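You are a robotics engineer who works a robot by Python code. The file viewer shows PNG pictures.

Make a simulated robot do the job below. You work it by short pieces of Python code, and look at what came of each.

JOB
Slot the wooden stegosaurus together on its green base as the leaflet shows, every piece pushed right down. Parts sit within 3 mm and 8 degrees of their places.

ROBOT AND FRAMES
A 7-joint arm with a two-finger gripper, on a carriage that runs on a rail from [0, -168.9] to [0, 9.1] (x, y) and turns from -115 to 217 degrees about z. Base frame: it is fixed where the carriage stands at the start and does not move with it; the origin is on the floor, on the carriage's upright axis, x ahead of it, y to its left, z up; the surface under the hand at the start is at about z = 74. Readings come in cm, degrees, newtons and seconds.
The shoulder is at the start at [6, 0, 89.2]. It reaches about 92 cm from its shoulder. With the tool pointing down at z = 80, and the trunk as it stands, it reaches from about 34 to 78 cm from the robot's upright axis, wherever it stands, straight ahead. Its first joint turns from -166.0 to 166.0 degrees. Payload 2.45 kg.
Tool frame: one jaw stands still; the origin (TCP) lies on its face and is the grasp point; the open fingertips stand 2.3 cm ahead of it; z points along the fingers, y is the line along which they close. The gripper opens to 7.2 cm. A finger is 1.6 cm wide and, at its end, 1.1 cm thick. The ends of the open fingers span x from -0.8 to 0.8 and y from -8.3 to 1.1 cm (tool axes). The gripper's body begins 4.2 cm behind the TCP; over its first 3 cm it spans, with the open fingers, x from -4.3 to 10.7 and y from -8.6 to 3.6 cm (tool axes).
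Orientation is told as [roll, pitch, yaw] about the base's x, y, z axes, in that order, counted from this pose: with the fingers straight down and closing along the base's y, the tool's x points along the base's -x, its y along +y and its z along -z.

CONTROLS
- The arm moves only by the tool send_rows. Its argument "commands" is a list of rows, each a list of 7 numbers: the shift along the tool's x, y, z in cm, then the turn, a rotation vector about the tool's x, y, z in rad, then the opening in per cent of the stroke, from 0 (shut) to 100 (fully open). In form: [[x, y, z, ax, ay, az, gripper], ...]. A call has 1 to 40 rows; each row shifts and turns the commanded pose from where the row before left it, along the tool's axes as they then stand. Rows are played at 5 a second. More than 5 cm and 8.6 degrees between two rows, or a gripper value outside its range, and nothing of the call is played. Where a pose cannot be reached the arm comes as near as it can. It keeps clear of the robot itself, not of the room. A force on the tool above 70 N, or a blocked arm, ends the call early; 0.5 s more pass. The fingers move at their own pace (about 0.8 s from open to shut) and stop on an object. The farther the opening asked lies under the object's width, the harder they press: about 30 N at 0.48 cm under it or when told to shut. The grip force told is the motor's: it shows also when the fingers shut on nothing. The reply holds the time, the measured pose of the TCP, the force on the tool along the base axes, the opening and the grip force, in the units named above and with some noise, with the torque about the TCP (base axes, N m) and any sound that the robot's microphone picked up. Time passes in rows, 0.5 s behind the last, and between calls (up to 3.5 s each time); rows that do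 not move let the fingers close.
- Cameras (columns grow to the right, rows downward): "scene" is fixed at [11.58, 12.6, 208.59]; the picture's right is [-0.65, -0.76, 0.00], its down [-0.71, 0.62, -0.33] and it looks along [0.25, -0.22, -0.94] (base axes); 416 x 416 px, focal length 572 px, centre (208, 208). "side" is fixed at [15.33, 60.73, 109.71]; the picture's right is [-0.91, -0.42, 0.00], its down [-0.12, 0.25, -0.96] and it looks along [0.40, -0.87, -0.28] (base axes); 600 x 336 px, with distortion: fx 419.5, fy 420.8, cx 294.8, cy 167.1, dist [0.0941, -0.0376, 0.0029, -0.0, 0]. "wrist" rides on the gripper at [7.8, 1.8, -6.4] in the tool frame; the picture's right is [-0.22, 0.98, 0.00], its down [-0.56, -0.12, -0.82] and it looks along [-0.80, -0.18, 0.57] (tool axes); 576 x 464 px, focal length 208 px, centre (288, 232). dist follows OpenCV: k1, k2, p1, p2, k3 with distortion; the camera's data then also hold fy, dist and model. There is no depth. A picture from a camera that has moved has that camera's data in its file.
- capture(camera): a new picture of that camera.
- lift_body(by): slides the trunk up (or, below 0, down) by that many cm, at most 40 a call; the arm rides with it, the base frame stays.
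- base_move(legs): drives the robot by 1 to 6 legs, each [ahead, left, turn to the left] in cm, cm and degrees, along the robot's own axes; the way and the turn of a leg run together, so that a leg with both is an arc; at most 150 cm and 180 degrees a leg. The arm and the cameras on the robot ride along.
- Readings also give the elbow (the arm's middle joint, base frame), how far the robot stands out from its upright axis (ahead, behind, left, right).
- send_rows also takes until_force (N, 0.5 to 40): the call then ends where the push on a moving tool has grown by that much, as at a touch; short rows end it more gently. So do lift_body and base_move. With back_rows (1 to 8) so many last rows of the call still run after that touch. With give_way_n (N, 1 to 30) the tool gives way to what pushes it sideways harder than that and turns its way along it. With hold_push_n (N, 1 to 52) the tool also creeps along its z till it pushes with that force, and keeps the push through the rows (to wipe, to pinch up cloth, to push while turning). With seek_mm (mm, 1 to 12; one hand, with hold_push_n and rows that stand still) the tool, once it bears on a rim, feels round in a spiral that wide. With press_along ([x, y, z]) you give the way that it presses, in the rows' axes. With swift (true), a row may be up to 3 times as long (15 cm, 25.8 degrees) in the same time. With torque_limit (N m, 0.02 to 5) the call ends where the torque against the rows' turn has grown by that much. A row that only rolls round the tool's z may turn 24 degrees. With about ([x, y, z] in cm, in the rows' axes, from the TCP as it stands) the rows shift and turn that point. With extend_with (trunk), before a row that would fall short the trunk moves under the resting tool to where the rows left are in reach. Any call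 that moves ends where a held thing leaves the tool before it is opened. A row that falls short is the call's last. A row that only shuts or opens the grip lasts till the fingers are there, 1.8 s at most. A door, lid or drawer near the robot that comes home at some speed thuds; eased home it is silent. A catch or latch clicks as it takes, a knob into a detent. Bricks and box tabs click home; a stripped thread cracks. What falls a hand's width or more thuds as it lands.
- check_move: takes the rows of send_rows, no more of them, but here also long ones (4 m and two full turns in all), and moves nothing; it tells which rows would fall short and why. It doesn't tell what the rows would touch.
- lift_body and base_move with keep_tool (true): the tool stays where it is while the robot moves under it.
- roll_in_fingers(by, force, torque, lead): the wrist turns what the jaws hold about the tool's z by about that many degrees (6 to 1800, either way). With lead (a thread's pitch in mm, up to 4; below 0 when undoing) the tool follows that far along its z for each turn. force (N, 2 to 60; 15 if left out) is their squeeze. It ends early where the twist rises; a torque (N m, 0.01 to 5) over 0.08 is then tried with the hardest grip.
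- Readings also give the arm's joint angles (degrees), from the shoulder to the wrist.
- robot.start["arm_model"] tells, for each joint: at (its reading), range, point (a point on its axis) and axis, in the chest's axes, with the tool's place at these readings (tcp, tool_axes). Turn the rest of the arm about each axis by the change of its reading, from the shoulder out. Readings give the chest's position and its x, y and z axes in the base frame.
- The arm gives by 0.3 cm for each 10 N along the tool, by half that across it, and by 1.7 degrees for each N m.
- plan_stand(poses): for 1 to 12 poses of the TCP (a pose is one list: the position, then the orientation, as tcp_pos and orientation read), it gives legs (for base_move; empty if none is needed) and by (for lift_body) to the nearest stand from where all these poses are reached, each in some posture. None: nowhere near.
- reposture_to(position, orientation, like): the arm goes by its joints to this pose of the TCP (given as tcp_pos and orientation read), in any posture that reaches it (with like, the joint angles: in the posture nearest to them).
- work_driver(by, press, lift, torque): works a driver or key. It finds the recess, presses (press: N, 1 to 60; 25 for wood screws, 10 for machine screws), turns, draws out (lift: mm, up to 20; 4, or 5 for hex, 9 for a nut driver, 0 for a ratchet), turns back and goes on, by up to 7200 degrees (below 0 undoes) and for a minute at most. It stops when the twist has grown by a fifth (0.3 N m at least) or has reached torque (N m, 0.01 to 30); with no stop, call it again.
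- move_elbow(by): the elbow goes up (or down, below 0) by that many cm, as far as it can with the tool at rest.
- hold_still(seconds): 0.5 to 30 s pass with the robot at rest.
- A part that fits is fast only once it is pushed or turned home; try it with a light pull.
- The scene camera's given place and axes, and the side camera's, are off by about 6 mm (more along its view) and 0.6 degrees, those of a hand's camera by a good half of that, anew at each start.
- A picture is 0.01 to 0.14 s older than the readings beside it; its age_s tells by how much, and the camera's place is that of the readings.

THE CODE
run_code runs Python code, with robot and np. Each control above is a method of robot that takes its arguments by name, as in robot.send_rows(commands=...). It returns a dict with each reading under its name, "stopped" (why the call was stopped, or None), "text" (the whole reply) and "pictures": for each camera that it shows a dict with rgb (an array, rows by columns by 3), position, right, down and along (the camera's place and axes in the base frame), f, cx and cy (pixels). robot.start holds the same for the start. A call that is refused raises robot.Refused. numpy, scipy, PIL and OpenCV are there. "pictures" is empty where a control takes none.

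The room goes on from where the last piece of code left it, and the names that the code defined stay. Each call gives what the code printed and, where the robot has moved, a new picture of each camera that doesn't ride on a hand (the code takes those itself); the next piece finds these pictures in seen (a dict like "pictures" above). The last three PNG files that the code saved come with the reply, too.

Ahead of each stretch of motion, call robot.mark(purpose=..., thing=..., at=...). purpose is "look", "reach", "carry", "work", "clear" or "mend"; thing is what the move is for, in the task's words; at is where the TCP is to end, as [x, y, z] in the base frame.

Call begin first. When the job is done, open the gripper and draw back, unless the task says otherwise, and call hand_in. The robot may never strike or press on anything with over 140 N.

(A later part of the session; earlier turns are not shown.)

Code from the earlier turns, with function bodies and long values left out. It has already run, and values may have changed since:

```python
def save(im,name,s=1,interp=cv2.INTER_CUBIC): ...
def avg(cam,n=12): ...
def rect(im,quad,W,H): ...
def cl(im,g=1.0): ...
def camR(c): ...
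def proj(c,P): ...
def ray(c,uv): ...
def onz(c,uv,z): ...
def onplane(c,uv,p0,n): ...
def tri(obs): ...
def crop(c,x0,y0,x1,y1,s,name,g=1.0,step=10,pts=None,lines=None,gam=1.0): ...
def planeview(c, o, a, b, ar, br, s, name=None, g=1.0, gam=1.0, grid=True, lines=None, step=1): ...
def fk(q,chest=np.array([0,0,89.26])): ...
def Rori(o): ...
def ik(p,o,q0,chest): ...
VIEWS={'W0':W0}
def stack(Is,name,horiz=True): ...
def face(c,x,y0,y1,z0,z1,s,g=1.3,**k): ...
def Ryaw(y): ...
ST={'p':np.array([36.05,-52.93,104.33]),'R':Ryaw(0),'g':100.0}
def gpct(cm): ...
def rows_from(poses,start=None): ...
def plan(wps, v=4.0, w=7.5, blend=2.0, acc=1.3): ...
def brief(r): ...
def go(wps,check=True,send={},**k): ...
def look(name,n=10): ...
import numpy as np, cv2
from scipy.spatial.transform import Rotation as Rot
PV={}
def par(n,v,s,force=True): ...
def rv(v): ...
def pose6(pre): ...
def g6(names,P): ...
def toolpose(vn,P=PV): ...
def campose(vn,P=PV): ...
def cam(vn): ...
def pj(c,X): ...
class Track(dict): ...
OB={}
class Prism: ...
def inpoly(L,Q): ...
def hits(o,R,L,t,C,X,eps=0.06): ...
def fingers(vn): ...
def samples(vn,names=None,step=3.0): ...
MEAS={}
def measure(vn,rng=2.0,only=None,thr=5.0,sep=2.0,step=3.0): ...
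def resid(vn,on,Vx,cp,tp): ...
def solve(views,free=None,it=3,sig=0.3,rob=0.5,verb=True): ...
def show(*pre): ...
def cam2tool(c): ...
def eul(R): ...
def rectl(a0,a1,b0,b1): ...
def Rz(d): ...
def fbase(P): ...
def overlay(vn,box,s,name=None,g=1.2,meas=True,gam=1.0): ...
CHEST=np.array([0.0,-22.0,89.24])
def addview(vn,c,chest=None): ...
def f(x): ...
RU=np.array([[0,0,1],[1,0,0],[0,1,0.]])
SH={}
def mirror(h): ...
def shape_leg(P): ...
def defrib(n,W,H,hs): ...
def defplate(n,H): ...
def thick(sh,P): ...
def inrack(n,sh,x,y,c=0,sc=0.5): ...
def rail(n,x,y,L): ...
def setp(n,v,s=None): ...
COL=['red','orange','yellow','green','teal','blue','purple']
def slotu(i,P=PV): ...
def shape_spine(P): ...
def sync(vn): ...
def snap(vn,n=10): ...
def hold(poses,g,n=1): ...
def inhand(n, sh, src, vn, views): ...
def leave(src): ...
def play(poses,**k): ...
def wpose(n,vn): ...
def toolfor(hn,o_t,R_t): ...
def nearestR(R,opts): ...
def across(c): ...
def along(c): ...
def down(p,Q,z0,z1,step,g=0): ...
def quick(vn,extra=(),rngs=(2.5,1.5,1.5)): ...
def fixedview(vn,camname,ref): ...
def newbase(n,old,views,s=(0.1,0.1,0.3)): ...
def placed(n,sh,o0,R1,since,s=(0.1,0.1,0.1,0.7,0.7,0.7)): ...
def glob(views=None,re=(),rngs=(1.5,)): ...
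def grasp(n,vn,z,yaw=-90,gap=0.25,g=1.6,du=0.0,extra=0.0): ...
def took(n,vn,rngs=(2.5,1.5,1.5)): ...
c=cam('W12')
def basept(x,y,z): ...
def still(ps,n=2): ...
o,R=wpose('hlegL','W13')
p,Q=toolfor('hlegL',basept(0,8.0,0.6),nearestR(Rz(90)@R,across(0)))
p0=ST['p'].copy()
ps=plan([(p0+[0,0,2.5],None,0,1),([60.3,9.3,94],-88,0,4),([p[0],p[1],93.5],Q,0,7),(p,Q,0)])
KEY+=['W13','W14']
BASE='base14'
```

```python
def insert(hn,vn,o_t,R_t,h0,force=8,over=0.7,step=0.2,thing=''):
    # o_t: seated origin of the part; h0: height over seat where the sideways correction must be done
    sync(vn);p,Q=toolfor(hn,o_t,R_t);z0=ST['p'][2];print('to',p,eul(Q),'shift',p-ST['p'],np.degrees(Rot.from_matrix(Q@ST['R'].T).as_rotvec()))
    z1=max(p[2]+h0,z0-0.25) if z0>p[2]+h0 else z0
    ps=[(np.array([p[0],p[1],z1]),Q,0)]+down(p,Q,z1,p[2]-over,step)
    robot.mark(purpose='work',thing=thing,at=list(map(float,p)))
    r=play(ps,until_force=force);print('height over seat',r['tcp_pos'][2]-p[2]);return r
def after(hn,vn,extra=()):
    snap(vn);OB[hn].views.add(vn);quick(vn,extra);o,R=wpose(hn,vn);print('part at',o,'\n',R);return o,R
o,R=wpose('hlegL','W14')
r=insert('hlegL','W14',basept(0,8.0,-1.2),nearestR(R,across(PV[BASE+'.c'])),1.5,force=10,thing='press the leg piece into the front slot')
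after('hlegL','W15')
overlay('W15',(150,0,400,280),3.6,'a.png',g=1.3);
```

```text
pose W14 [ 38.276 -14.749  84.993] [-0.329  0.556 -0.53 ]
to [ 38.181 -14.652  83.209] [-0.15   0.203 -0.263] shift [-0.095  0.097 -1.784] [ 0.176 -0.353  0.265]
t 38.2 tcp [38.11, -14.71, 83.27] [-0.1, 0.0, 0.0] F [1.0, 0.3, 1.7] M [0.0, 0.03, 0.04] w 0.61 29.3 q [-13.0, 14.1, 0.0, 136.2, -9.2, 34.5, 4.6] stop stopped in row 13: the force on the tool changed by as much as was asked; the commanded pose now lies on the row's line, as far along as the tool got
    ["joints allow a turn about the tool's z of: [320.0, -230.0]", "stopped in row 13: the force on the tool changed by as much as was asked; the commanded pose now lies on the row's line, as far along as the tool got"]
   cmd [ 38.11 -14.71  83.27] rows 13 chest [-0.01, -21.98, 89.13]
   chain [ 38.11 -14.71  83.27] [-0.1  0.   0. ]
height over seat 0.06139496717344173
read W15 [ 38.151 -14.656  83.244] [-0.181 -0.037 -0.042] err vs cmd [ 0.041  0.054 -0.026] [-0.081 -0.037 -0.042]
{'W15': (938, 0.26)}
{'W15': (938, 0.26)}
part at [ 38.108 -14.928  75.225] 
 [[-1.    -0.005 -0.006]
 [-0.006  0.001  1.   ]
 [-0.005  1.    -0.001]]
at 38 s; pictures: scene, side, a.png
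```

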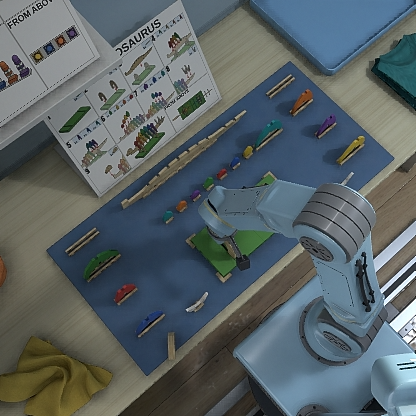

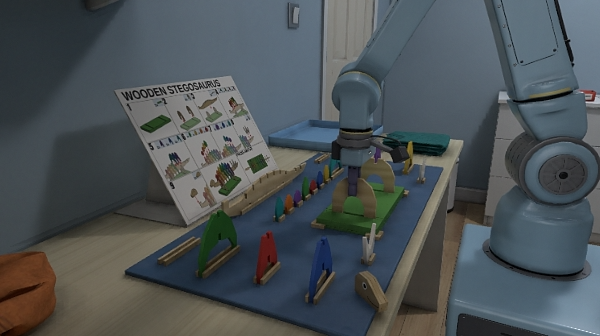

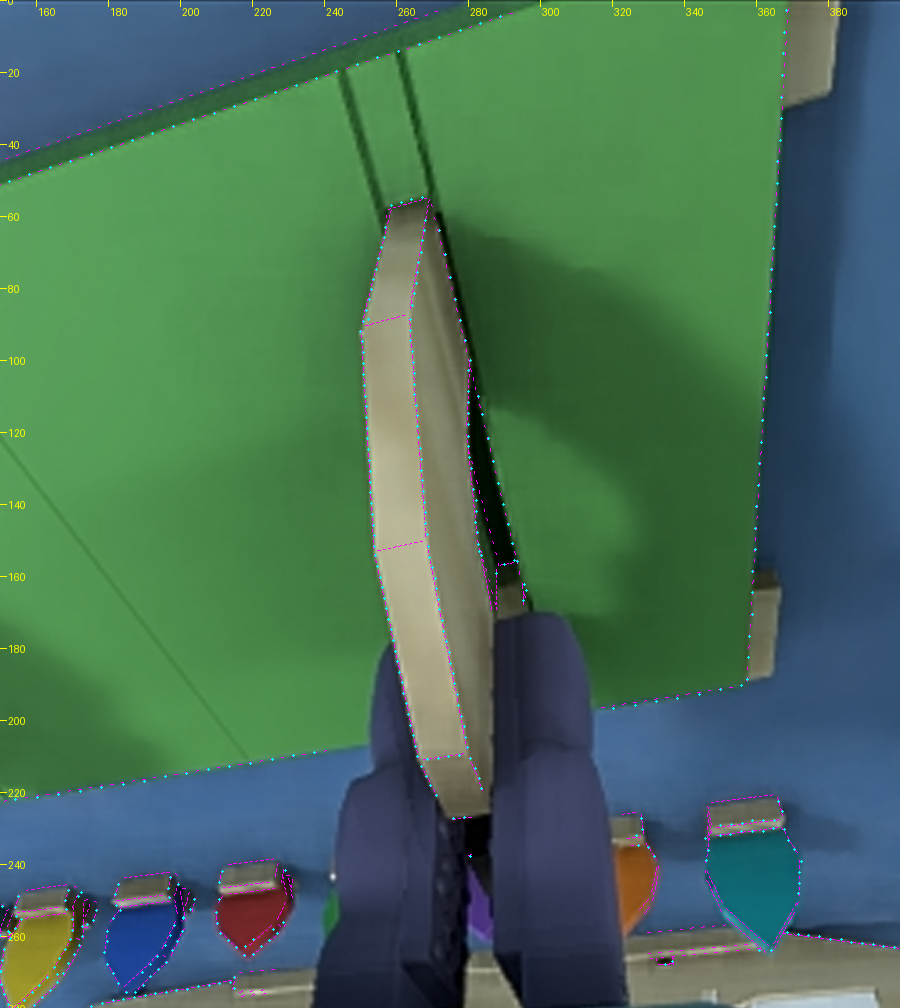

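```python
def centroid(L):
    a=np.array(L);b=np.roll(a,-1,0);c=a[:,0]*b[:,1]-b[:,0]*a[:,1];return ((a+b)*c[:,None]).sum(0)/(3*c.sum()),abs(c.sum())/2
print(centroid(shape_spine(PV)[0]))
def release(vn,thing,zup,g=1.7,side=0.4,nxt=None):
    # open, step the fixed jaw off the face, rise
    sync(vn);p=ST['p'].copy();Q=ST['R'];G=gpct(g);ty=Q[:,1]*[1,1,0]
    robot.mark(purpose='clear',thing=thing,at=list(map(float,[*(p+ty*side)[:2],zup])))
    ST0=dict(ST);ST['g']=G
    top=np.array([*(p+ty*side)[:2],zup])
    ps=[(p,Q,G)]+plan([(p+ty*side+[0,0,0.2],Q,G,0.25),(top,Q,G)],v=3.0)
    ST.update(ST0);return play(ps)
o,R=wpose('hlegL','W15')
r=release('W15','front leg piece',87.6)
robot.mark(purpose='reach',thing='spine',at=[61.35,-21.5,78.8])
r=play(still(plan([(ST['p']+[0.5,0,1.2],None,None,1.2),([61.75,-21.5,88.5],-90,gpct(2.0),4),([61.75,-21.5,84.2],-90,None)]),1))
snap('W16');KEY.append('W16')
placed('mlegL','leg',[o[0],o[1],75.21],Rz(90)@RU,{'W16'})
quick('W16',('spine','rspine','mlegL'));glob(re=['W16'],rngs=(2,1.5))
show('m','spine','sp','W16','mlegL','mlegR')
overlay('W16',(0,0,576,280),2.7,'a.png',g=1.3);
```

```text
(array([-0.848,  2.208]), np.float64(141.15957647248672))
pose W15 [ 38.171 -14.657  83.228] [-0.216 -0.059 -0.038]
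t 40.0 tcp [38.07, -14.28, 87.55] [-0.1, -0.1, 0.0] F [-0.6, -1.0, -0.7] M [-0.01, 0.03, -0.01] w 1.69 0.0 q [-13.5, 8.6, 0.2, 132.9, -12.0, 44.7, 2.4] stop None
    ["joints allow a turn about the tool's z of: [180.0, -180.0]"]
   cmd [ 38.171 -14.257  87.6  ] rows 5 chest [-0.02, -21.98, 89.14]
   chain [ 38.115 -14.319  87.642] [-0.1  0.   0. ]
t 43.8 tcp [61.68, -21.57, 84.17] [-0.3, 0.2, -89.9] F [-0.1, 0.1, 0.7] M [-0.01, 0.03, -0.02] w 1.94 0.0 q [-12.8, 38.7, -19.2, 90.2, -2.0, 63.1, 61.3] stop None
    ["joints allow a turn about the tool's z of: [200.0, -270.0]"]
   cmd [ 61.75 -21.5   84.2 ] rows 17 chest [-0.01, -21.98, 89.14]
   chain [ 61.695 -21.539  84.204] [ -0.059   0.116 -89.962]
read W16 [ 61.678 -21.519  84.188] [ -0.27    0.202 -89.883] err vs cmd [-0.072 -0.019 -0.012] [0.202 0.27  0.117]
{'W16': (770, 0.4)}
{'W16': (795, 0.42)}
{'W0': (967, 0.19), 'W1': (783, 0.23), 'W2': (453, 0.25), 'W3': (784, 0.18), 'S1': (514, 0.19), 'D1': (662, 0.24), 'W4': (836, 0.2), 'W5': (979, 0.2), 'W12': (906, 0.16), 'W13': (846, 0.2), 'W14': (1148, 0.23), 'W16': (773, 0.2)}
m.x=0.061(0.024)  y=-0.007(0.023)  z=-0.028(0.060)  a=0.012(0.025)  b=-0.405(0.029)  c=0.238(0.036)
spine.x=61.058(0.032)  y=-20.438(0.023)  c=-0.013(0.071)  b=-0.361(0.265)
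sp.ha0=3.604(0.184)  hb0=3.867(0.192)  f0=2.674(0.042)  ha1=4.610(0.192)  hb1=4.895(0.052)  f1=3.774(0.042)  ha2=5.408(0.031)  hb2=5.412(0.029)  f2=4.309(0.042)  ha3=5.634(0.027)  hb3=5.569(0.032)  f3=4.423(0.065)  ha4=5.518(0.057)  hb4=5.384(0.081)  f4=4.395(0.055)  ha5=4.886(0.071)  hb5=4.727(0.119)  f5=3.608(0.072)  ha6=3.939(0.115)  hb6=3.620(0.121)  f6=2.685(0.146)  ha7=2.846(0.105)  hb7=2.835(0.119)  f7=2.201(0.063)  ha8=2.685(0.122)  hb8=2.683(0.096)  f8=1.917(0.064)  p=3.198(0.005)  t7=-15.517(0.056)  t8=-18.715(0.057)  n0=17.785(0.027)  n1=16.016(0.031)  nh=4.726(0.067)  nw=3.044(0.072)  k1u=11.403(0.245)  k1w=3.081(0.067)  k2u=-11.590(0.227)  k2w=3.014(0.098)  eu=-22.620(0.220)  ew=2.501(0.086)  ew2=2.252(0.150)  b1u=-20.041(0.141)  b1w=0.667(0.058)  b2u=-11.904(0.240)  b3u=11.639(0.160)  nb=1.652(0.039)  bd=1.304(0.069)  bs=8.008(0.017)  bo=0.004(0.022)
W16.x=-0.007(0.019)  y=-0.011(0.021)  z=-0.017(0.019)  a=0.040(0.043)  b=0.022(0.040)  c=-0.013(0.035)
mlegL.x=0.000(0.000)  y=0.000(0.000)  z=0.000(0.000)  a=0.000(0.000)  b=0.000(0.000)  c=0.000(0.000)
mlegR.x=-0.035(0.023)  y=0.032(0.025)  z=-0.006(0.059)  a=-0.044(0.154)  b=-0.020(0.111)  c=-0.136(0.105)
at 44 s; pictures: scene, side, a.png
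```

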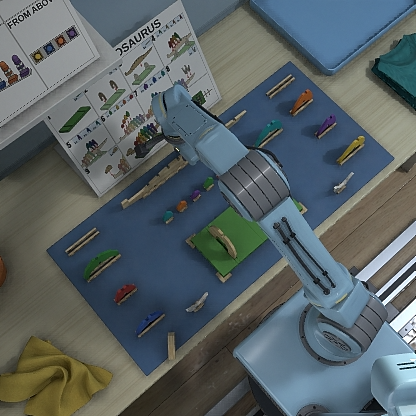

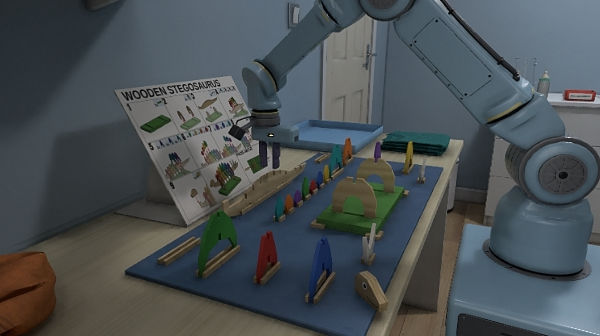

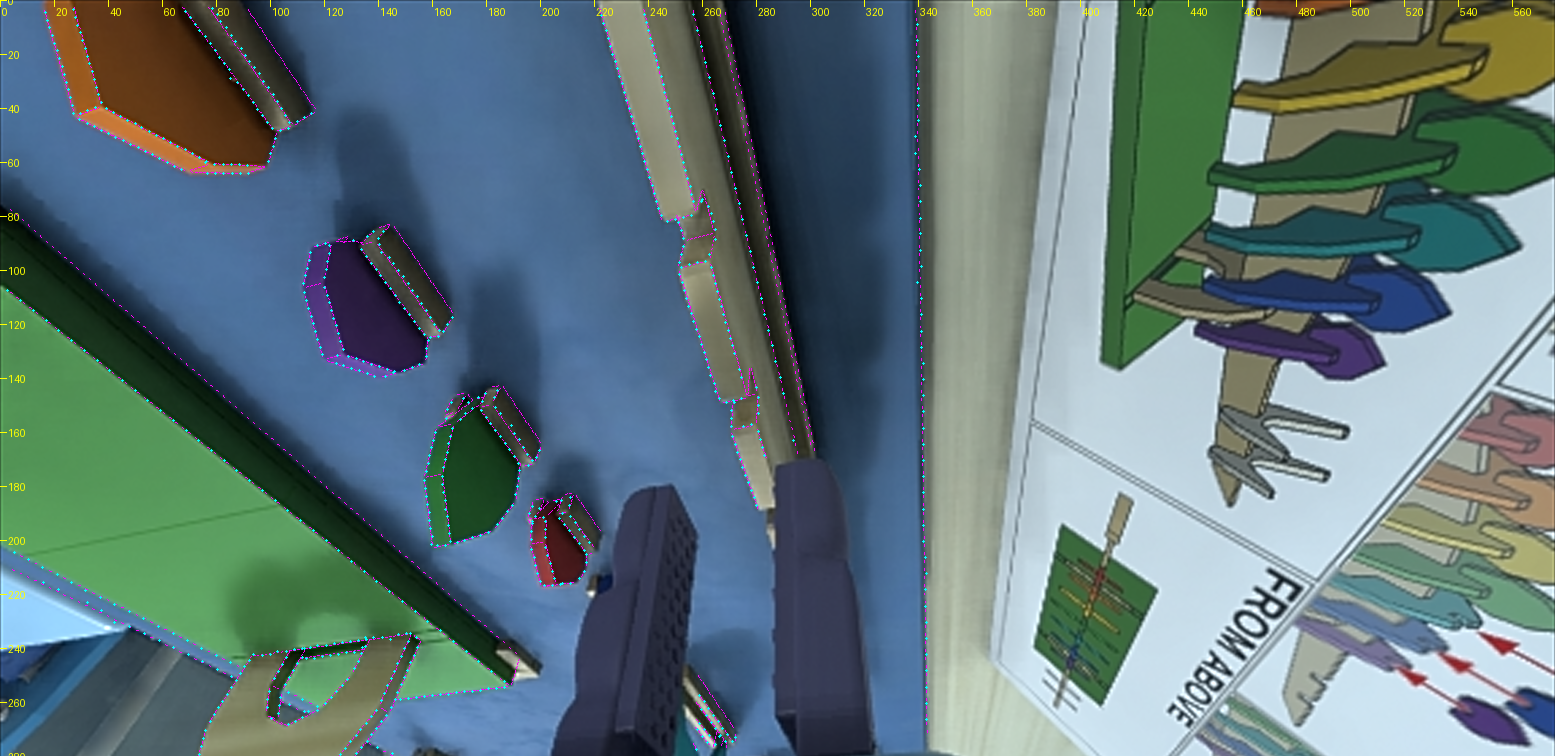

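```python
lo=np.array([67.7,0,74.08]);lup=np.array([82.0,0,101.0])-lo;lup/=np.linalg.norm(lup)
planeview(cam('W16'),lo,[0,-1,0],lup,(10,41),(0,18),48,'b.png',1.1,grid=False,step=5)
r=grasp('spine','W16',78.8,du=-0.9)
took('spine','W17')
overlay('W17',(100,0,400,280),3.6,'a.png',g=1.5);
```

```text
pose W16 [ 61.671 -21.53   84.171] [ -0.292   0.242 -89.896]
t 45.9 tcp [61.27, -21.12, 78.7] [0.1, -0.2, -90.1] F [0.3, 0.0, -0.2] M [-0.02, -0.01, 0.04] w 0.6 29.5 q [-12.7, 42.6, -18.2, 93.7, 2.6, 54.0, 63.2] stop None
    ["joints allow a turn about the tool's z of: [200.0, -280.0]"]
   cmd [ 61.336 -21.338  78.8  ] rows 6 chest [-0.01, -21.98, 89.14]
   chain [ 61.383 -21.359  78.831] [  0.233  -0.126 -90.067]
read W17 [ 61.316 -21.206  78.749] [  0.119  -0.156 -90.183] err vs cmd [-0.021  0.131 -0.051] [-0.156 -0.119 -0.183]
{'W17': (726, 0.36)}
{'W17': (724, 0.36)}
in hand [ 0.749 -0.131  4.13 ] moved [ 0.181 -0.02   0.   ] [-0.337 -1.474  0.166]
hspine.x=-0.008(0.008)  y=0.047(0.013)  z=-0.004(0.014)  a=-1.713(0.201)  b=-0.409(0.196)  c=-0.349(0.106)
at 46 s; pictures: scene, side, b.png, a.png
```

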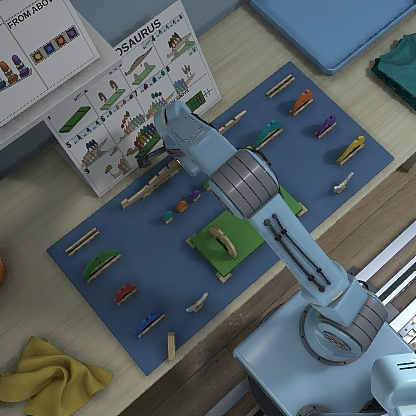

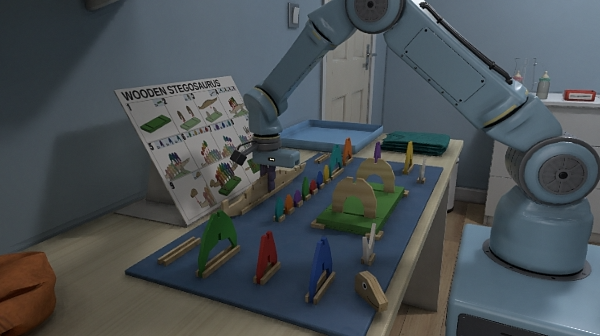

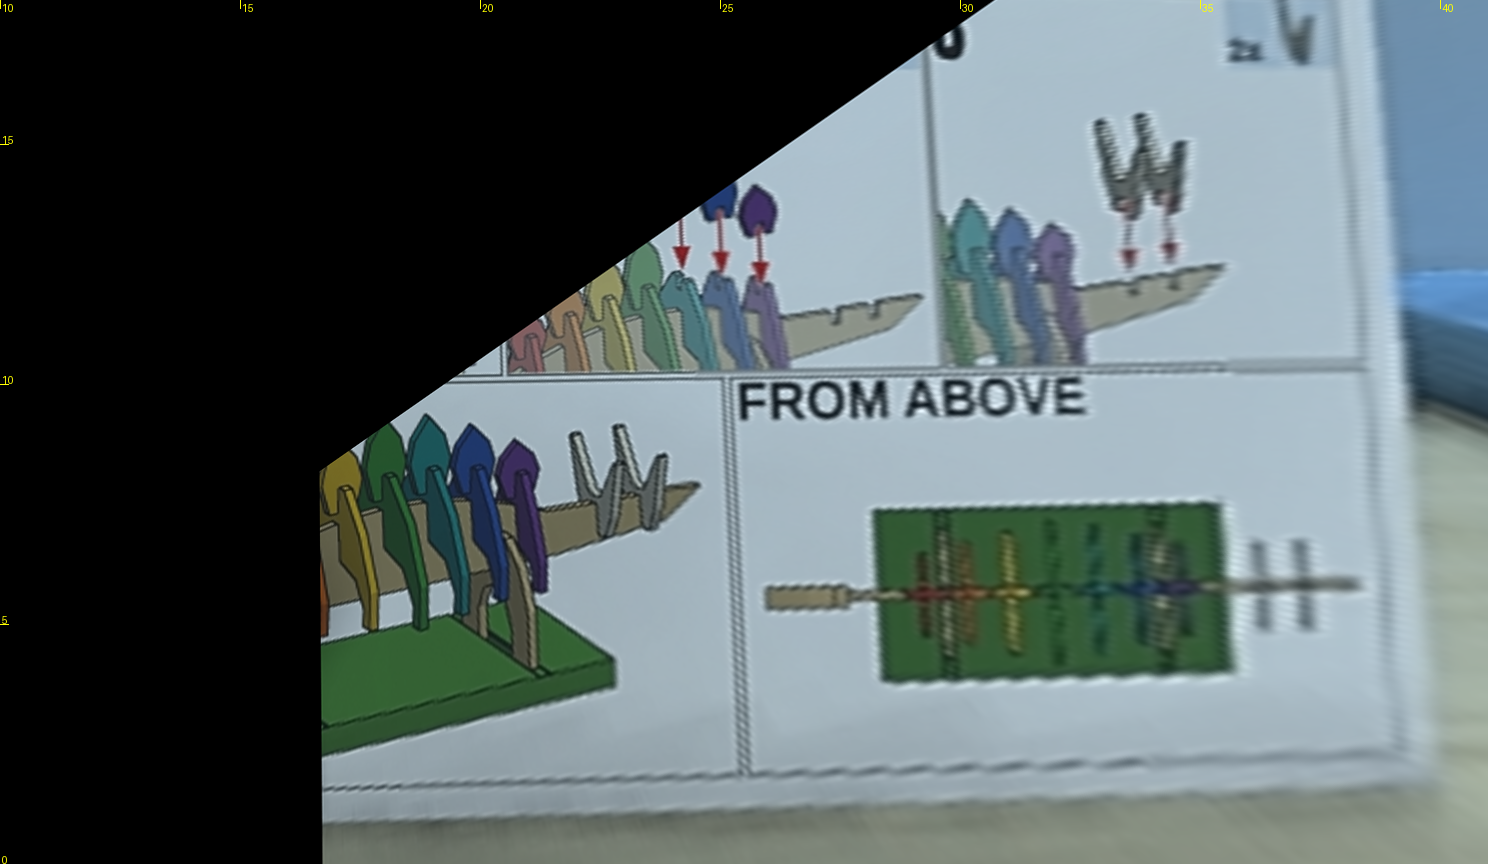

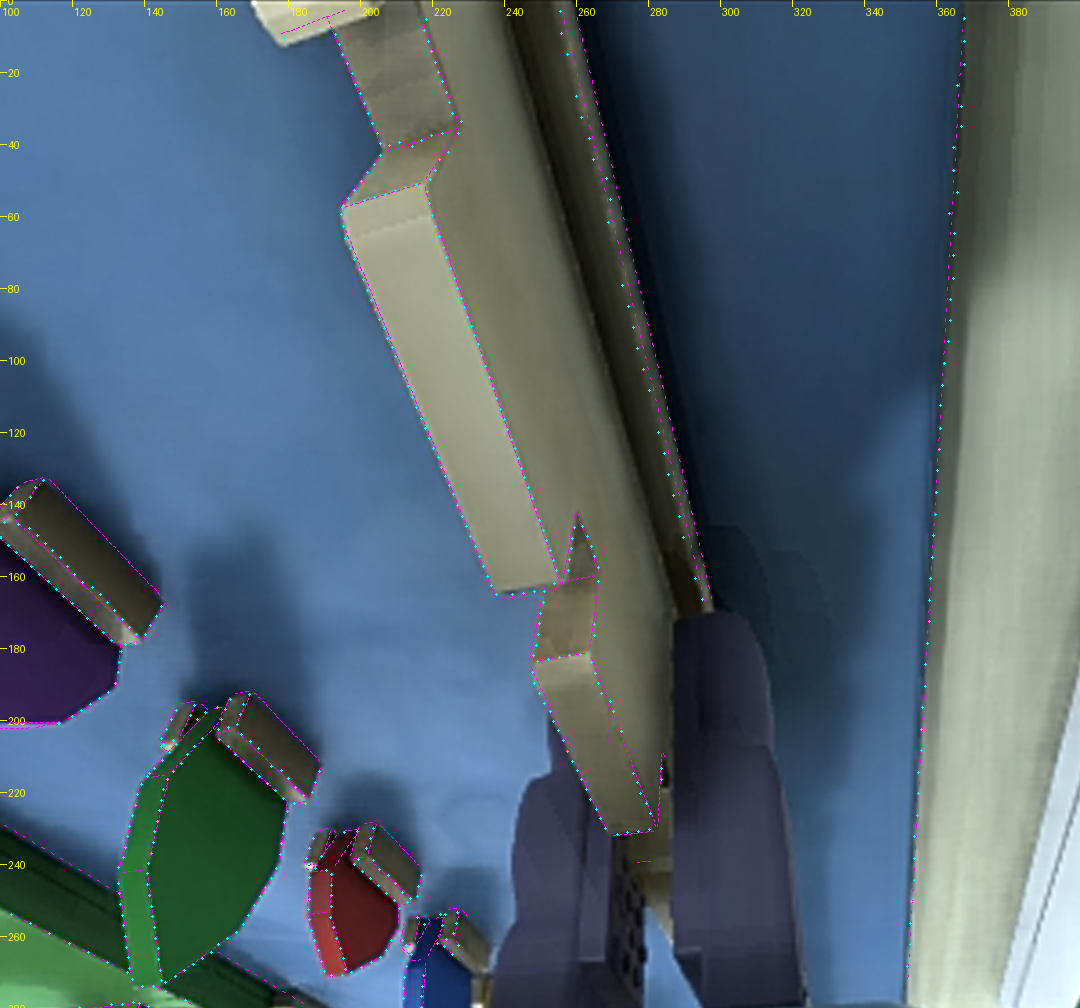

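```python
c=cam('W17');p,Q=toolpose('W17')
I1=crop(c,165,0,245,80,10,'tmp.jpg',1.6,step=10);I2=crop(c,225,135,295,215,10,'tmp.jpg',1.8,step=10);stack([I1,I2],'a.png')
planeview(c,[PV['spine.x']+0.27,0,PV['mat.z']],[0,-1,0],[0,0,1],(13,22),(0,6.5),150,'b.png',2.0,grid=False)
c=cam('W14');o,R,_,t=OB['mlegR'].fn(PV)
I1=planeview(c,o+[0,0.29,0],[1,0,0],[0,0,1],(-2,2),(6.5,9.7),160,None,1.4,grid=False)
c=cam('W3');o,R,_,t=OB['Rpurple'].fn(PV)
I2=planeview(c,o+[0.29,0,0],[0,1,0],[0,0,1],(-2,2),(1.5,8),110,None,2.2,grid=False)
o,R,_,t=OB['Ryellow'].fn(PV)
I3=planeview(c,o+[0.29,0,0],[0,1,0],[0,0,1],(-2,2),(1.5,8),110,None,1.5,grid=False)
stack([I1,I2,I3],'c.png');
```

```text
at 46 s; pictures: a.png, b.png, c.png
```

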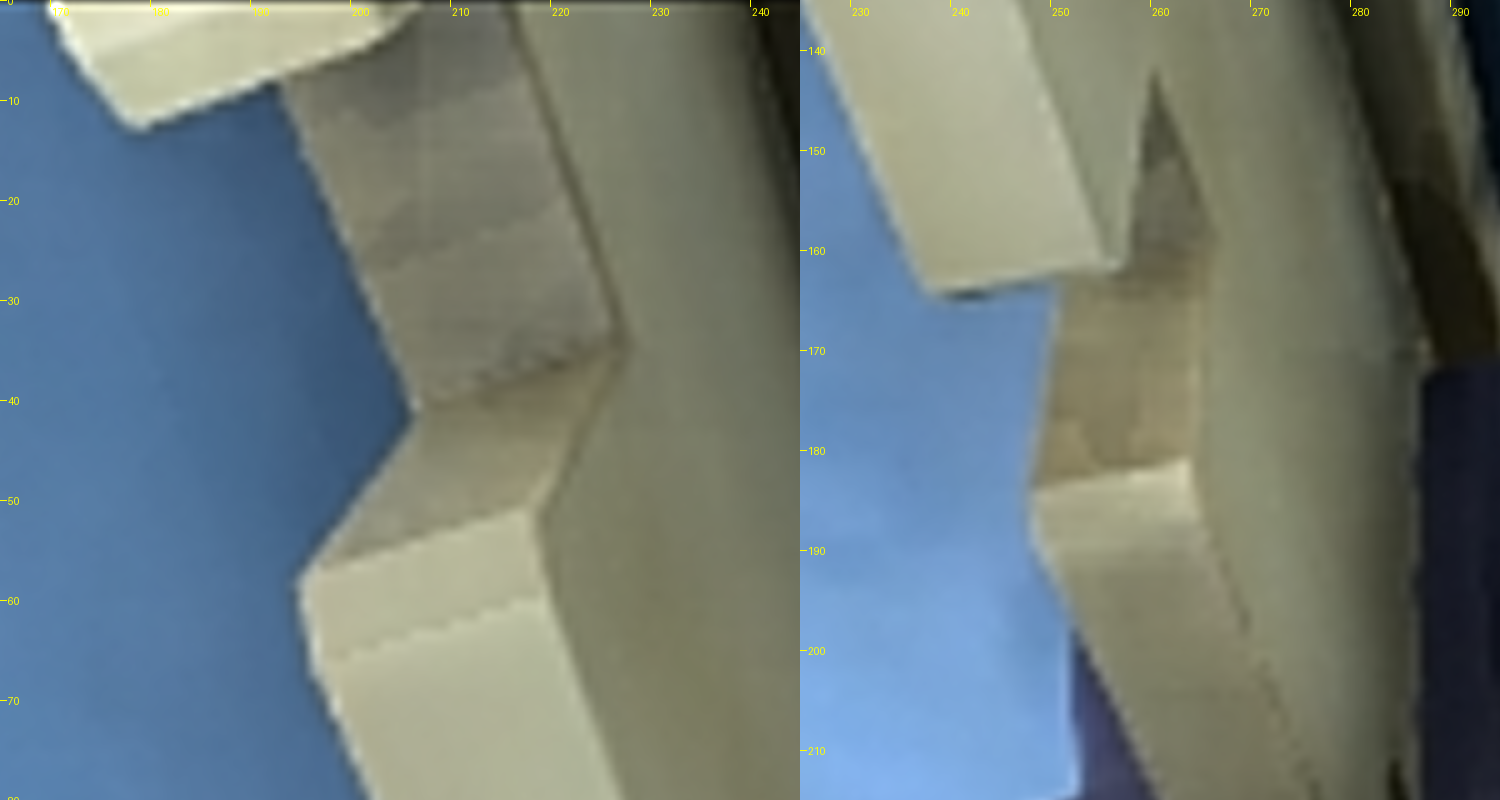

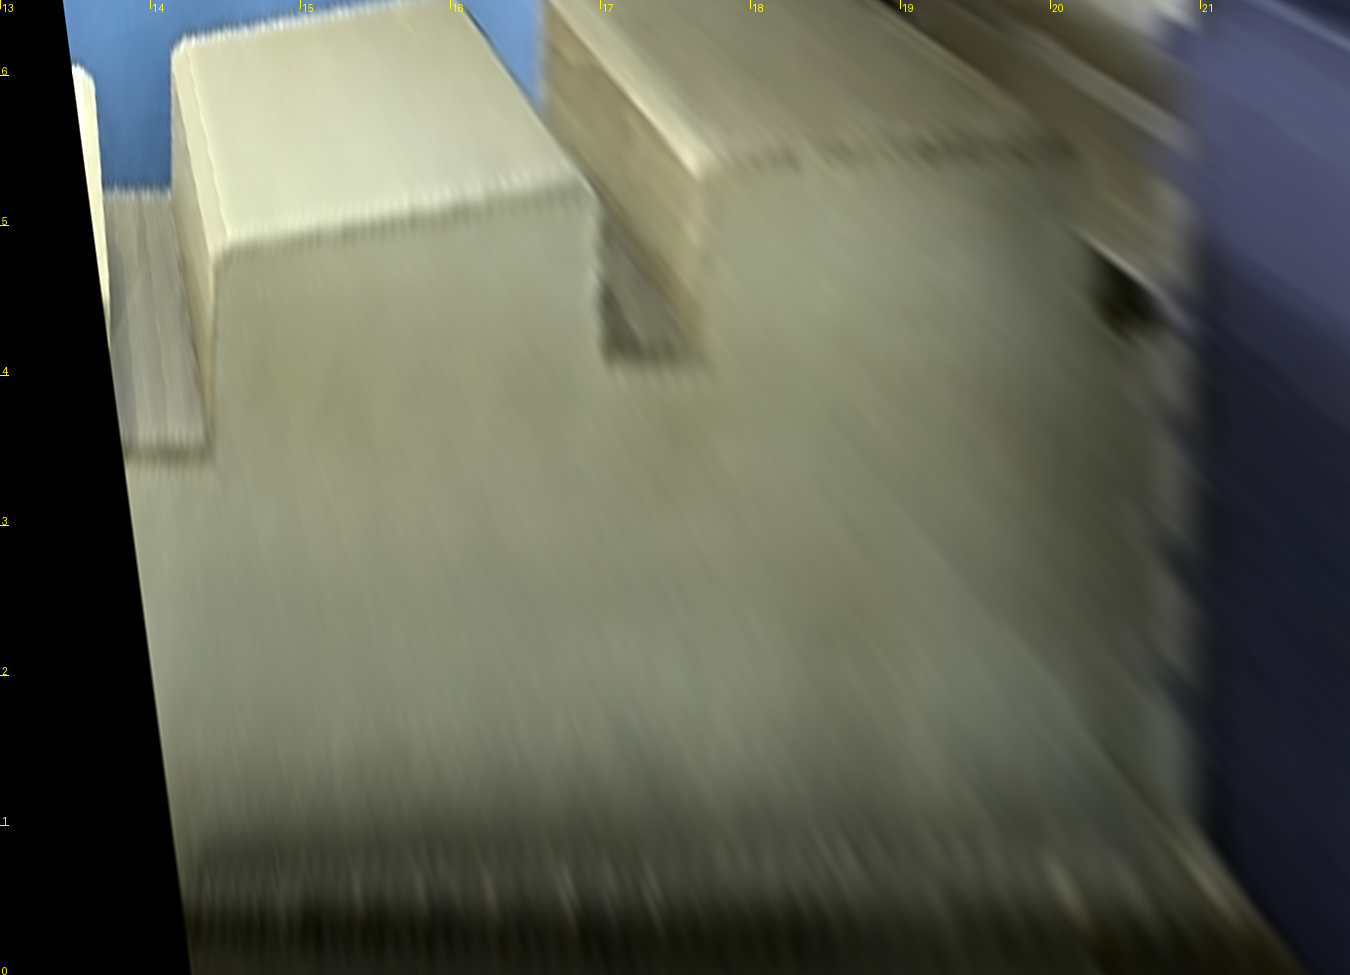

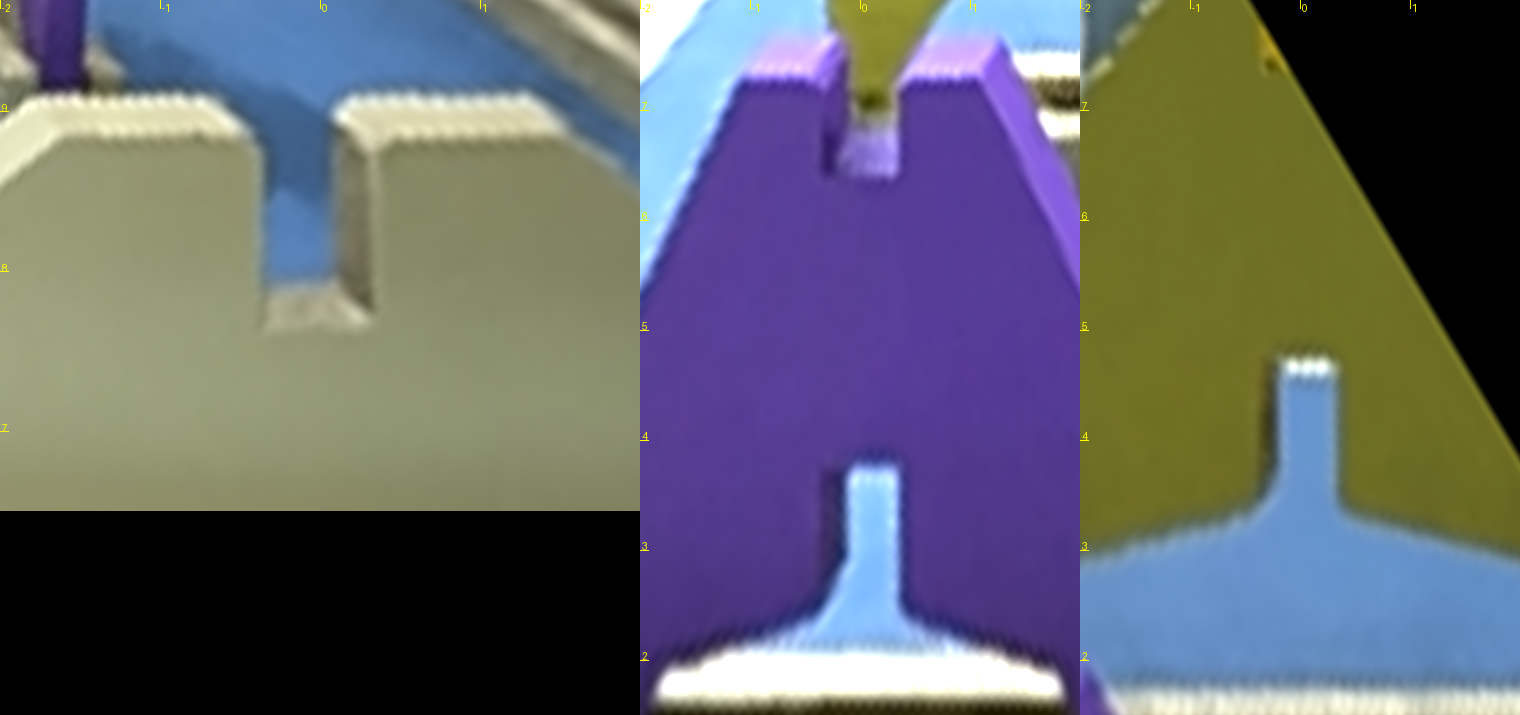

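```python
src4=r'''
par('g.cw',0.13,0.04);par('g.cd',0.13,0.04)
def shape_leg(P):
    s=P['g.sw']/2;L=lambda k:P['leg.'+k];cw=P['g.cw'];cd=P['g.cd']
    return [mirror([(0,L('ah')),(L('a1u'),L('a1w')),(L('a2u'),L('a2w')),(L('a3u'),0.),(L('W'),0.),(L('o1u'),L('o1w')),(L('o2u'),L('o2w')),(L('o3u'),L('H')),(s+cw,L('H')),(s,L('H')-cd),(s,L('H')-L('d'))])]
SH['leg']=shape_leg
def mkrib(n):
    def f(P):
        s=P['g.sw']/2;L=lambda k:P[n+'.'+k];cw=P['g.cw'];cd=P['g.cd']
        return [mirror([(s,L('hs')),(s,L('b1')+cd),(s+cw,L('b1')),(L('b2u'),L('b2w')),(L('b3u'),0.),(L('o0u'),0.),(L('W'),L('o1w')),(L('o2u'),L('o2w')),(L('o3u'),L('H')),(s+cw,L('H')),(s,L('H')-cd),(s,L('H')-L('d'))])]
    SH[n]=f
def mkplate(n):
    def f(P):
        s=P['g.sw']/2;L=lambda k:P[n+'.'+k];cw=P['g.cw'];cd=P['g.cd']
        return [mirror([(s,P['g.pd']),(s,cd),(s+cw,0.),(L('b'),0.),(L('o1u'),L('o1w')),(L('o2u'),L('o2w')),(0,L('H'))])]
    SH[n]=f
par('g.pd',0.7,0.15)
for k in COL: mkrib('sR'+k);mkplate('sP'+k)
def shape_spine(P):
    s=P['g.sw']/2;L=lambda k:P['sp.'+k];cw=P['g.cw'];cd=P['g.cd']
    V=[(L('n0'),L('nb')),(L('n0'),L('nh')),(L('n1'),L('nh')),(L('n1'),L('nw')),(L('k1u'),L('k1w'))]
    for i in range(9):
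        u=slotu(i,P);a=L('ha%d'%i);b=L('hb%d'%i)
        if i==7: V.append((L('k2u'),L('k2w')))
        V+=[(u+s+cw,a),(u+s,a-cd),(u+s,L('f%d'%i)),(u-s,L('f%d'%i)),(u-s,b-cd),(u-s-cw,b)]
    V+=[(L('eu'),L('ew')),(L('eu'),L('ew2')),(L('b1u'),L('b1w')),(L('b2u'),0.)]
    for u in(L('bo')-L('bs'),L('bo')+L('bs')): V+=[(u-s-cw,0.),(u-s,cd),(u-s,L('bd')),(u+s,L('bd')),(u+s,cd),(u+s+cw,0.)]
    V.append((L('b3u'),0.));return [V]
SH['spine']=shape_spine
def rebuild():
    for n,o in list(OB.items()):
        if hasattr(o,'sh'):
            q=Prism(n,o.fn,views=o.views,tool=o.tool,fit=o.fit,skip=o.skip);q.gone=o.gone;q.sh=o.sh
'''
open('ba4.py','w').write(src4);exec(src4);rebuild()
def inhand(n,sh,src,vn,views):
    o,R,_,_=OB[src].fn(PV);p,Q=toolpose(vn);o0=Q.T@(o-p);R1=Q.T@R
    nn=R1[:,2];tgt=np.array([0,np.sign(nn[1]),0]);A=rv(np.cross(nn,tgt));piv=np.array([0,o0[1],1.0]);o0=piv+A@(o0-piv);R1=A@R1
    o0[1]=-thick(sh,PV)/2
    for k,v,s in zip('xyzabc',(0,0,0,-0.18,0,-0.3),(0.06,0.03,0.06,0.2,0.3,0.15)): par(n+'.'+k,v,s)
    names=pose6(n)
    def f(P):
        t,A=g6(names,P);pv=np.array([0,o0[1],1.0]);return pv+A@(o0-pv)+t,A@R1,SH[sh](P),thick(sh,P)
    ob=Prism(n,f,views=set(views),tool=True);ob.sh=sh;return ob
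inhand('hspine','spine','spine','W17',['W17'])
KEY.append('W17');MEAS.clear()
glob(re=KEY,rngs=(2,1.5,1.5))
show('m','g','leg','sp','hspine','hlegL','hlegR');print(OB['hspine'].fn(PV)[:2],wpose('hspine','W17')[0],OB['spine'].fn(PV)[0])
overlay('W17',(100,0,400,280),3.6,'a.png',g=1.5);
```

```text
{'W0': (954, 0.21), 'W1': (785, 0.23), 'W2': (448, 0.24), 'W3': (767, 0.18), 'S1': (500, 0.19), 'D1': (642, 0.24), 'W4': (838, 0.2), 'W5': (967, 0.21), 'W12': (913, 0.16), 'W13': (843, 0.18), 'W14': (1142, 0.22), 'W16': (775, 0.17), 'W17': (770, 0.21)}
{'W0': (947, 0.21), 'W1': (779, 0.23), 'W2': (451, 0.24), 'W3': (767, 0.18), 'S1': (495, 0.19), 'D1': (610, 0.23), 'W4': (830, 0.2), 'W5': (967, 0.2), 'W12': (912, 0.16), 'W13': (841, 0.18), 'W14': (1143, 0.22), 'W16': (773, 0.17), 'W17': (773, 0.21)}
m.x=0.069(0.022)  y=-0.012(0.019)  z=-0.019(0.046)  a=0.011(0.024)  b=-0.409(0.027)  c=0.238(0.034)
g.t=0.570(0.002)  sw=0.681(0.004)  rg=0.757(0.005)  rw=0.458(0.003)  rh=1.005(0.010)  cw=0.109(0.004)  cd=0.132(0.006)  pd=0.700(0.150)
leg.ah=5.299(0.025)  a1u=1.463(0.030)  a1w=4.569(0.037)  a2u=2.205(0.014)  a2w=3.013(0.058)  a3u=2.220(0.015)  W=4.468(0.009)  o1u=4.507(0.008)  o1w=4.855(0.026)  o2u=3.395(0.016)  o2w=7.466(0.024)  o3u=1.606(0.009)  H=8.861(0.015)  d=1.200(0.013)  ch=0.067(0.007)
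sp.ha0=3.604(0.183)  hb0=3.942(0.160)  f0=2.692(0.036)  ha1=4.735(0.027)  hb1=4.960(0.024)  f1=3.679(0.027)  ha2=5.403(0.025)  hb2=5.521(0.022)  f2=4.258(0.033)  ha3=5.669(0.026)  hb3=5.654(0.028)  f3=4.441(0.060)  ha4=5.531(0.062)  hb4=5.395(0.077)  f4=4.387(0.054)  ha5=4.868(0.113)  hb5=4.698(0.110)  f5=3.674(0.083)  ha6=3.950(0.110)  hb6=3.597(0.120)  f6=2.671(0.145)  ha7=2.848(0.104)  hb7=2.826(0.116)  f7=2.214(0.063)  ha8=2.688(0.117)  hb8=2.686(0.098)  f8=1.912(0.064)  p=3.202(0.005)  t7=-15.518(0.107)  t8=-18.691(0.106)  n0=17.784(0.026)  n1=16.022(0.031)  nh=4.715(0.064)  nw=3.041(0.071)  k1u=11.402(0.245)  k1w=3.082(0.066)  k2u=-11.583(0.226)  k2w=3.008(0.097)  eu=-22.620(0.219)  ew=2.503(0.084)  ew2=2.245(0.153)  b1u=-20.023(0.138)  b1w=0.665(0.056)  b2u=-11.892(0.239)  b3u=11.619(0.157)  nb=1.651(0.039)  bd=1.302(0.067)  bs=8.001(0.015)  bo=0.007(0.019)
hspine.x=-0.018(0.023)  y=0.020(0.018)  z=0.009(0.044)  a=-0.287(0.176)  b=-0.200(0.206)  c=-0.328(0.093)
hlegL.x=0.038(0.027)  y=0.003(0.017)  z=-0.014(0.046)  a=-0.114(0.059)  b=-0.104(0.155)  c=-0.391(0.102)
hlegR.x=0.001(0.027)  y=0.012(0.018)  z=-0.020(0.047)  a=-0.137(0.062)  b=-0.219(0.150)  c=-0.421(0.111)
(array([ 0.74 , -0.256,  4.142]), array([[ 1.   ,  0.002,  0.006],
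       [-0.006, -0.005,  1.   ],
       [ 0.002, -1.   , -0.005]])) [ 61.108 -20.476  74.602] [ 61.036 -20.445  74.613]
at 46 s; pictures: a.png
```

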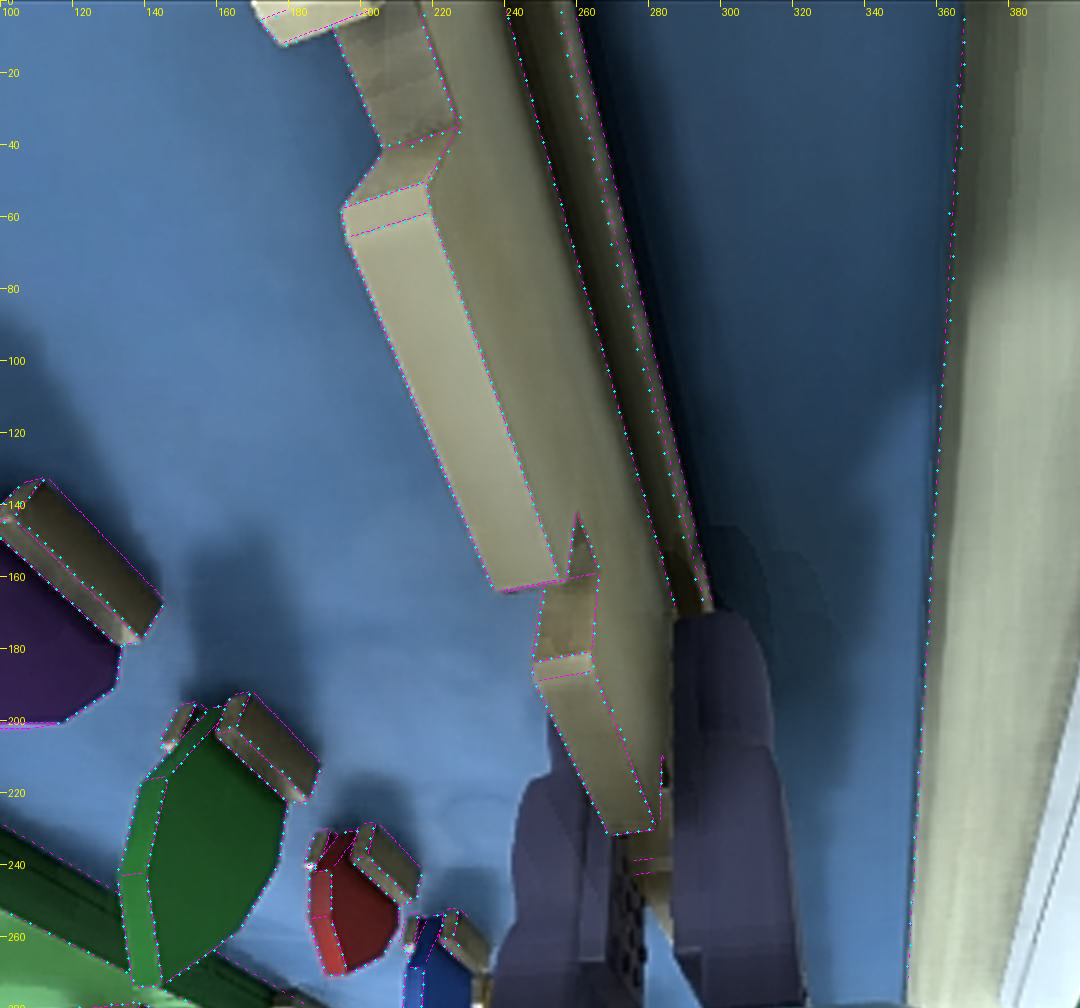

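```python
def legtops():
    out=[]
    for n in('mlegL','mlegR'):
        o,R,_,_=OB[n].fn(PV);out.append(o+R[:,1]*PV['leg.H'])
    return out
print(legtops())
sync('W17');a,b=legtops();m=(a+b)/2
p,Q=toolfor('hspine',m+[0,0,0.6],RU);print(p,eul(Q))
robot.mark(purpose='carry',thing='spine onto the two legs',at=list(map(float,p-[0,0,3.1])))
p0=ST['p'].copy()
ps=plan([(p0+[0,0,2.5],None,0,1),([59.5,p0[1],90.5],Q,0,4),([p[0],p[1],90.7],Q,0,2),(p,Q,0)],v=3.5,acc=1.0)
r=play(still(ps))
snap('W18');OB['hspine'].views.add('W18');KEY.append('W18')
newbase('base18',BASE,{'W18'});BASE='base18'
quick('W18',('hspine','mlegR','mlegL',BASE));glob(re=['W18'])
show('hspine','W18',BASE,'mlegR','mlegL');print(wpose('hspine','W18'),legtops())
overlay('W18',(0,0,576,280),2.7,'a.png',g=1.3);
```

```text
[array([ 38.108, -14.928,  84.071]), array([ 38.036, -30.903,  84.064])]
pose W17 [ 61.352 -21.209  78.746] [  0.127  -0.112 -90.189]
[ 38.344 -23.665  88.807] [ -0.287   0.118 -90.328]
t 49.0 tcp [38.23, -23.47, 88.82] [-0.2, 0.2, -90.2] F [1.1, -0.4, -0.2] M [0.01, -0.01, 0.02] w 0.6 29.4 q [-20.2, 7.1, -24.9, 133.0, -7.5, 47.7, 69.5] stop None
    ['mean force: [0.36, -0.01, -1.07]', "joints allow a turn about the tool's z of: [250.0, -250.0]"]
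   cmd [ 38.344 -23.665  88.807] rows 15 chest [-0.01, -21.98, 89.14]
   chain [ 38.362 -23.862  88.851] [ -0.181   0.104 -90.206]
read W18 [ 38.246 -23.512  88.829] [ -0.224   0.236 -90.253] err vs cmd [-0.099  0.153  0.022] [ 0.118 -0.063  0.075]
{'W18': (821, 0.31)}
{'W18': (821, 0.3)}
{'W0': (947, 0.21), 'W1': (779, 0.23), 'W2': (451, 0.24), 'W3': (767, 0.18), 'S1': (495, 0.2), 'D1': (610, 0.23), 'W4': (830, 0.2), 'W5': (967, 0.2), 'W12': (912, 0.16), 'W13': (841, 0.18), 'W14': (1143, 0.22), 'W16': (773, 0.17), 'W17': (773, 0.34), 'W18': (836, 0.26)}
hspine.x=-0.000(0.022)  y=0.029(0.017)  z=0.036(0.044)  a=-0.235(0.117)  b=0.173(0.189)  c=-0.284(0.091)
W18.x=0.018(0.020)  y=-0.023(0.020)  z=0.040(0.017)  a=0.036(0.035)  b=0.026(0.035)  c=0.024(0.030)
base18.x=38.032(0.021)  y=-22.902(0.030)  c=0.182(0.111)
mlegR.x=-0.054(0.020)  y=0.023(0.022)  z=0.015(0.046)  a=-0.077(0.144)  b=-0.054(0.092)  c=-0.135(0.094)
mlegL.x=0.000(0.000)  y=0.000(0.000)  z=0.000(0.000)  a=0.000(0.000)  b=0.000(0.000)  c=0.000(0.000)
(array([ 38.001, -22.736,  84.71 ]), array([[-0.001,  0.   ,  1.   ],
       [ 1.   , -0.009,  0.001],
       [ 0.009,  1.   , -0.   ]])) [array([ 38.108, -14.928,  84.079]), array([ 38.028, -30.905,  84.094])]
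at 49 s; pictures: scene, side, a.png
```

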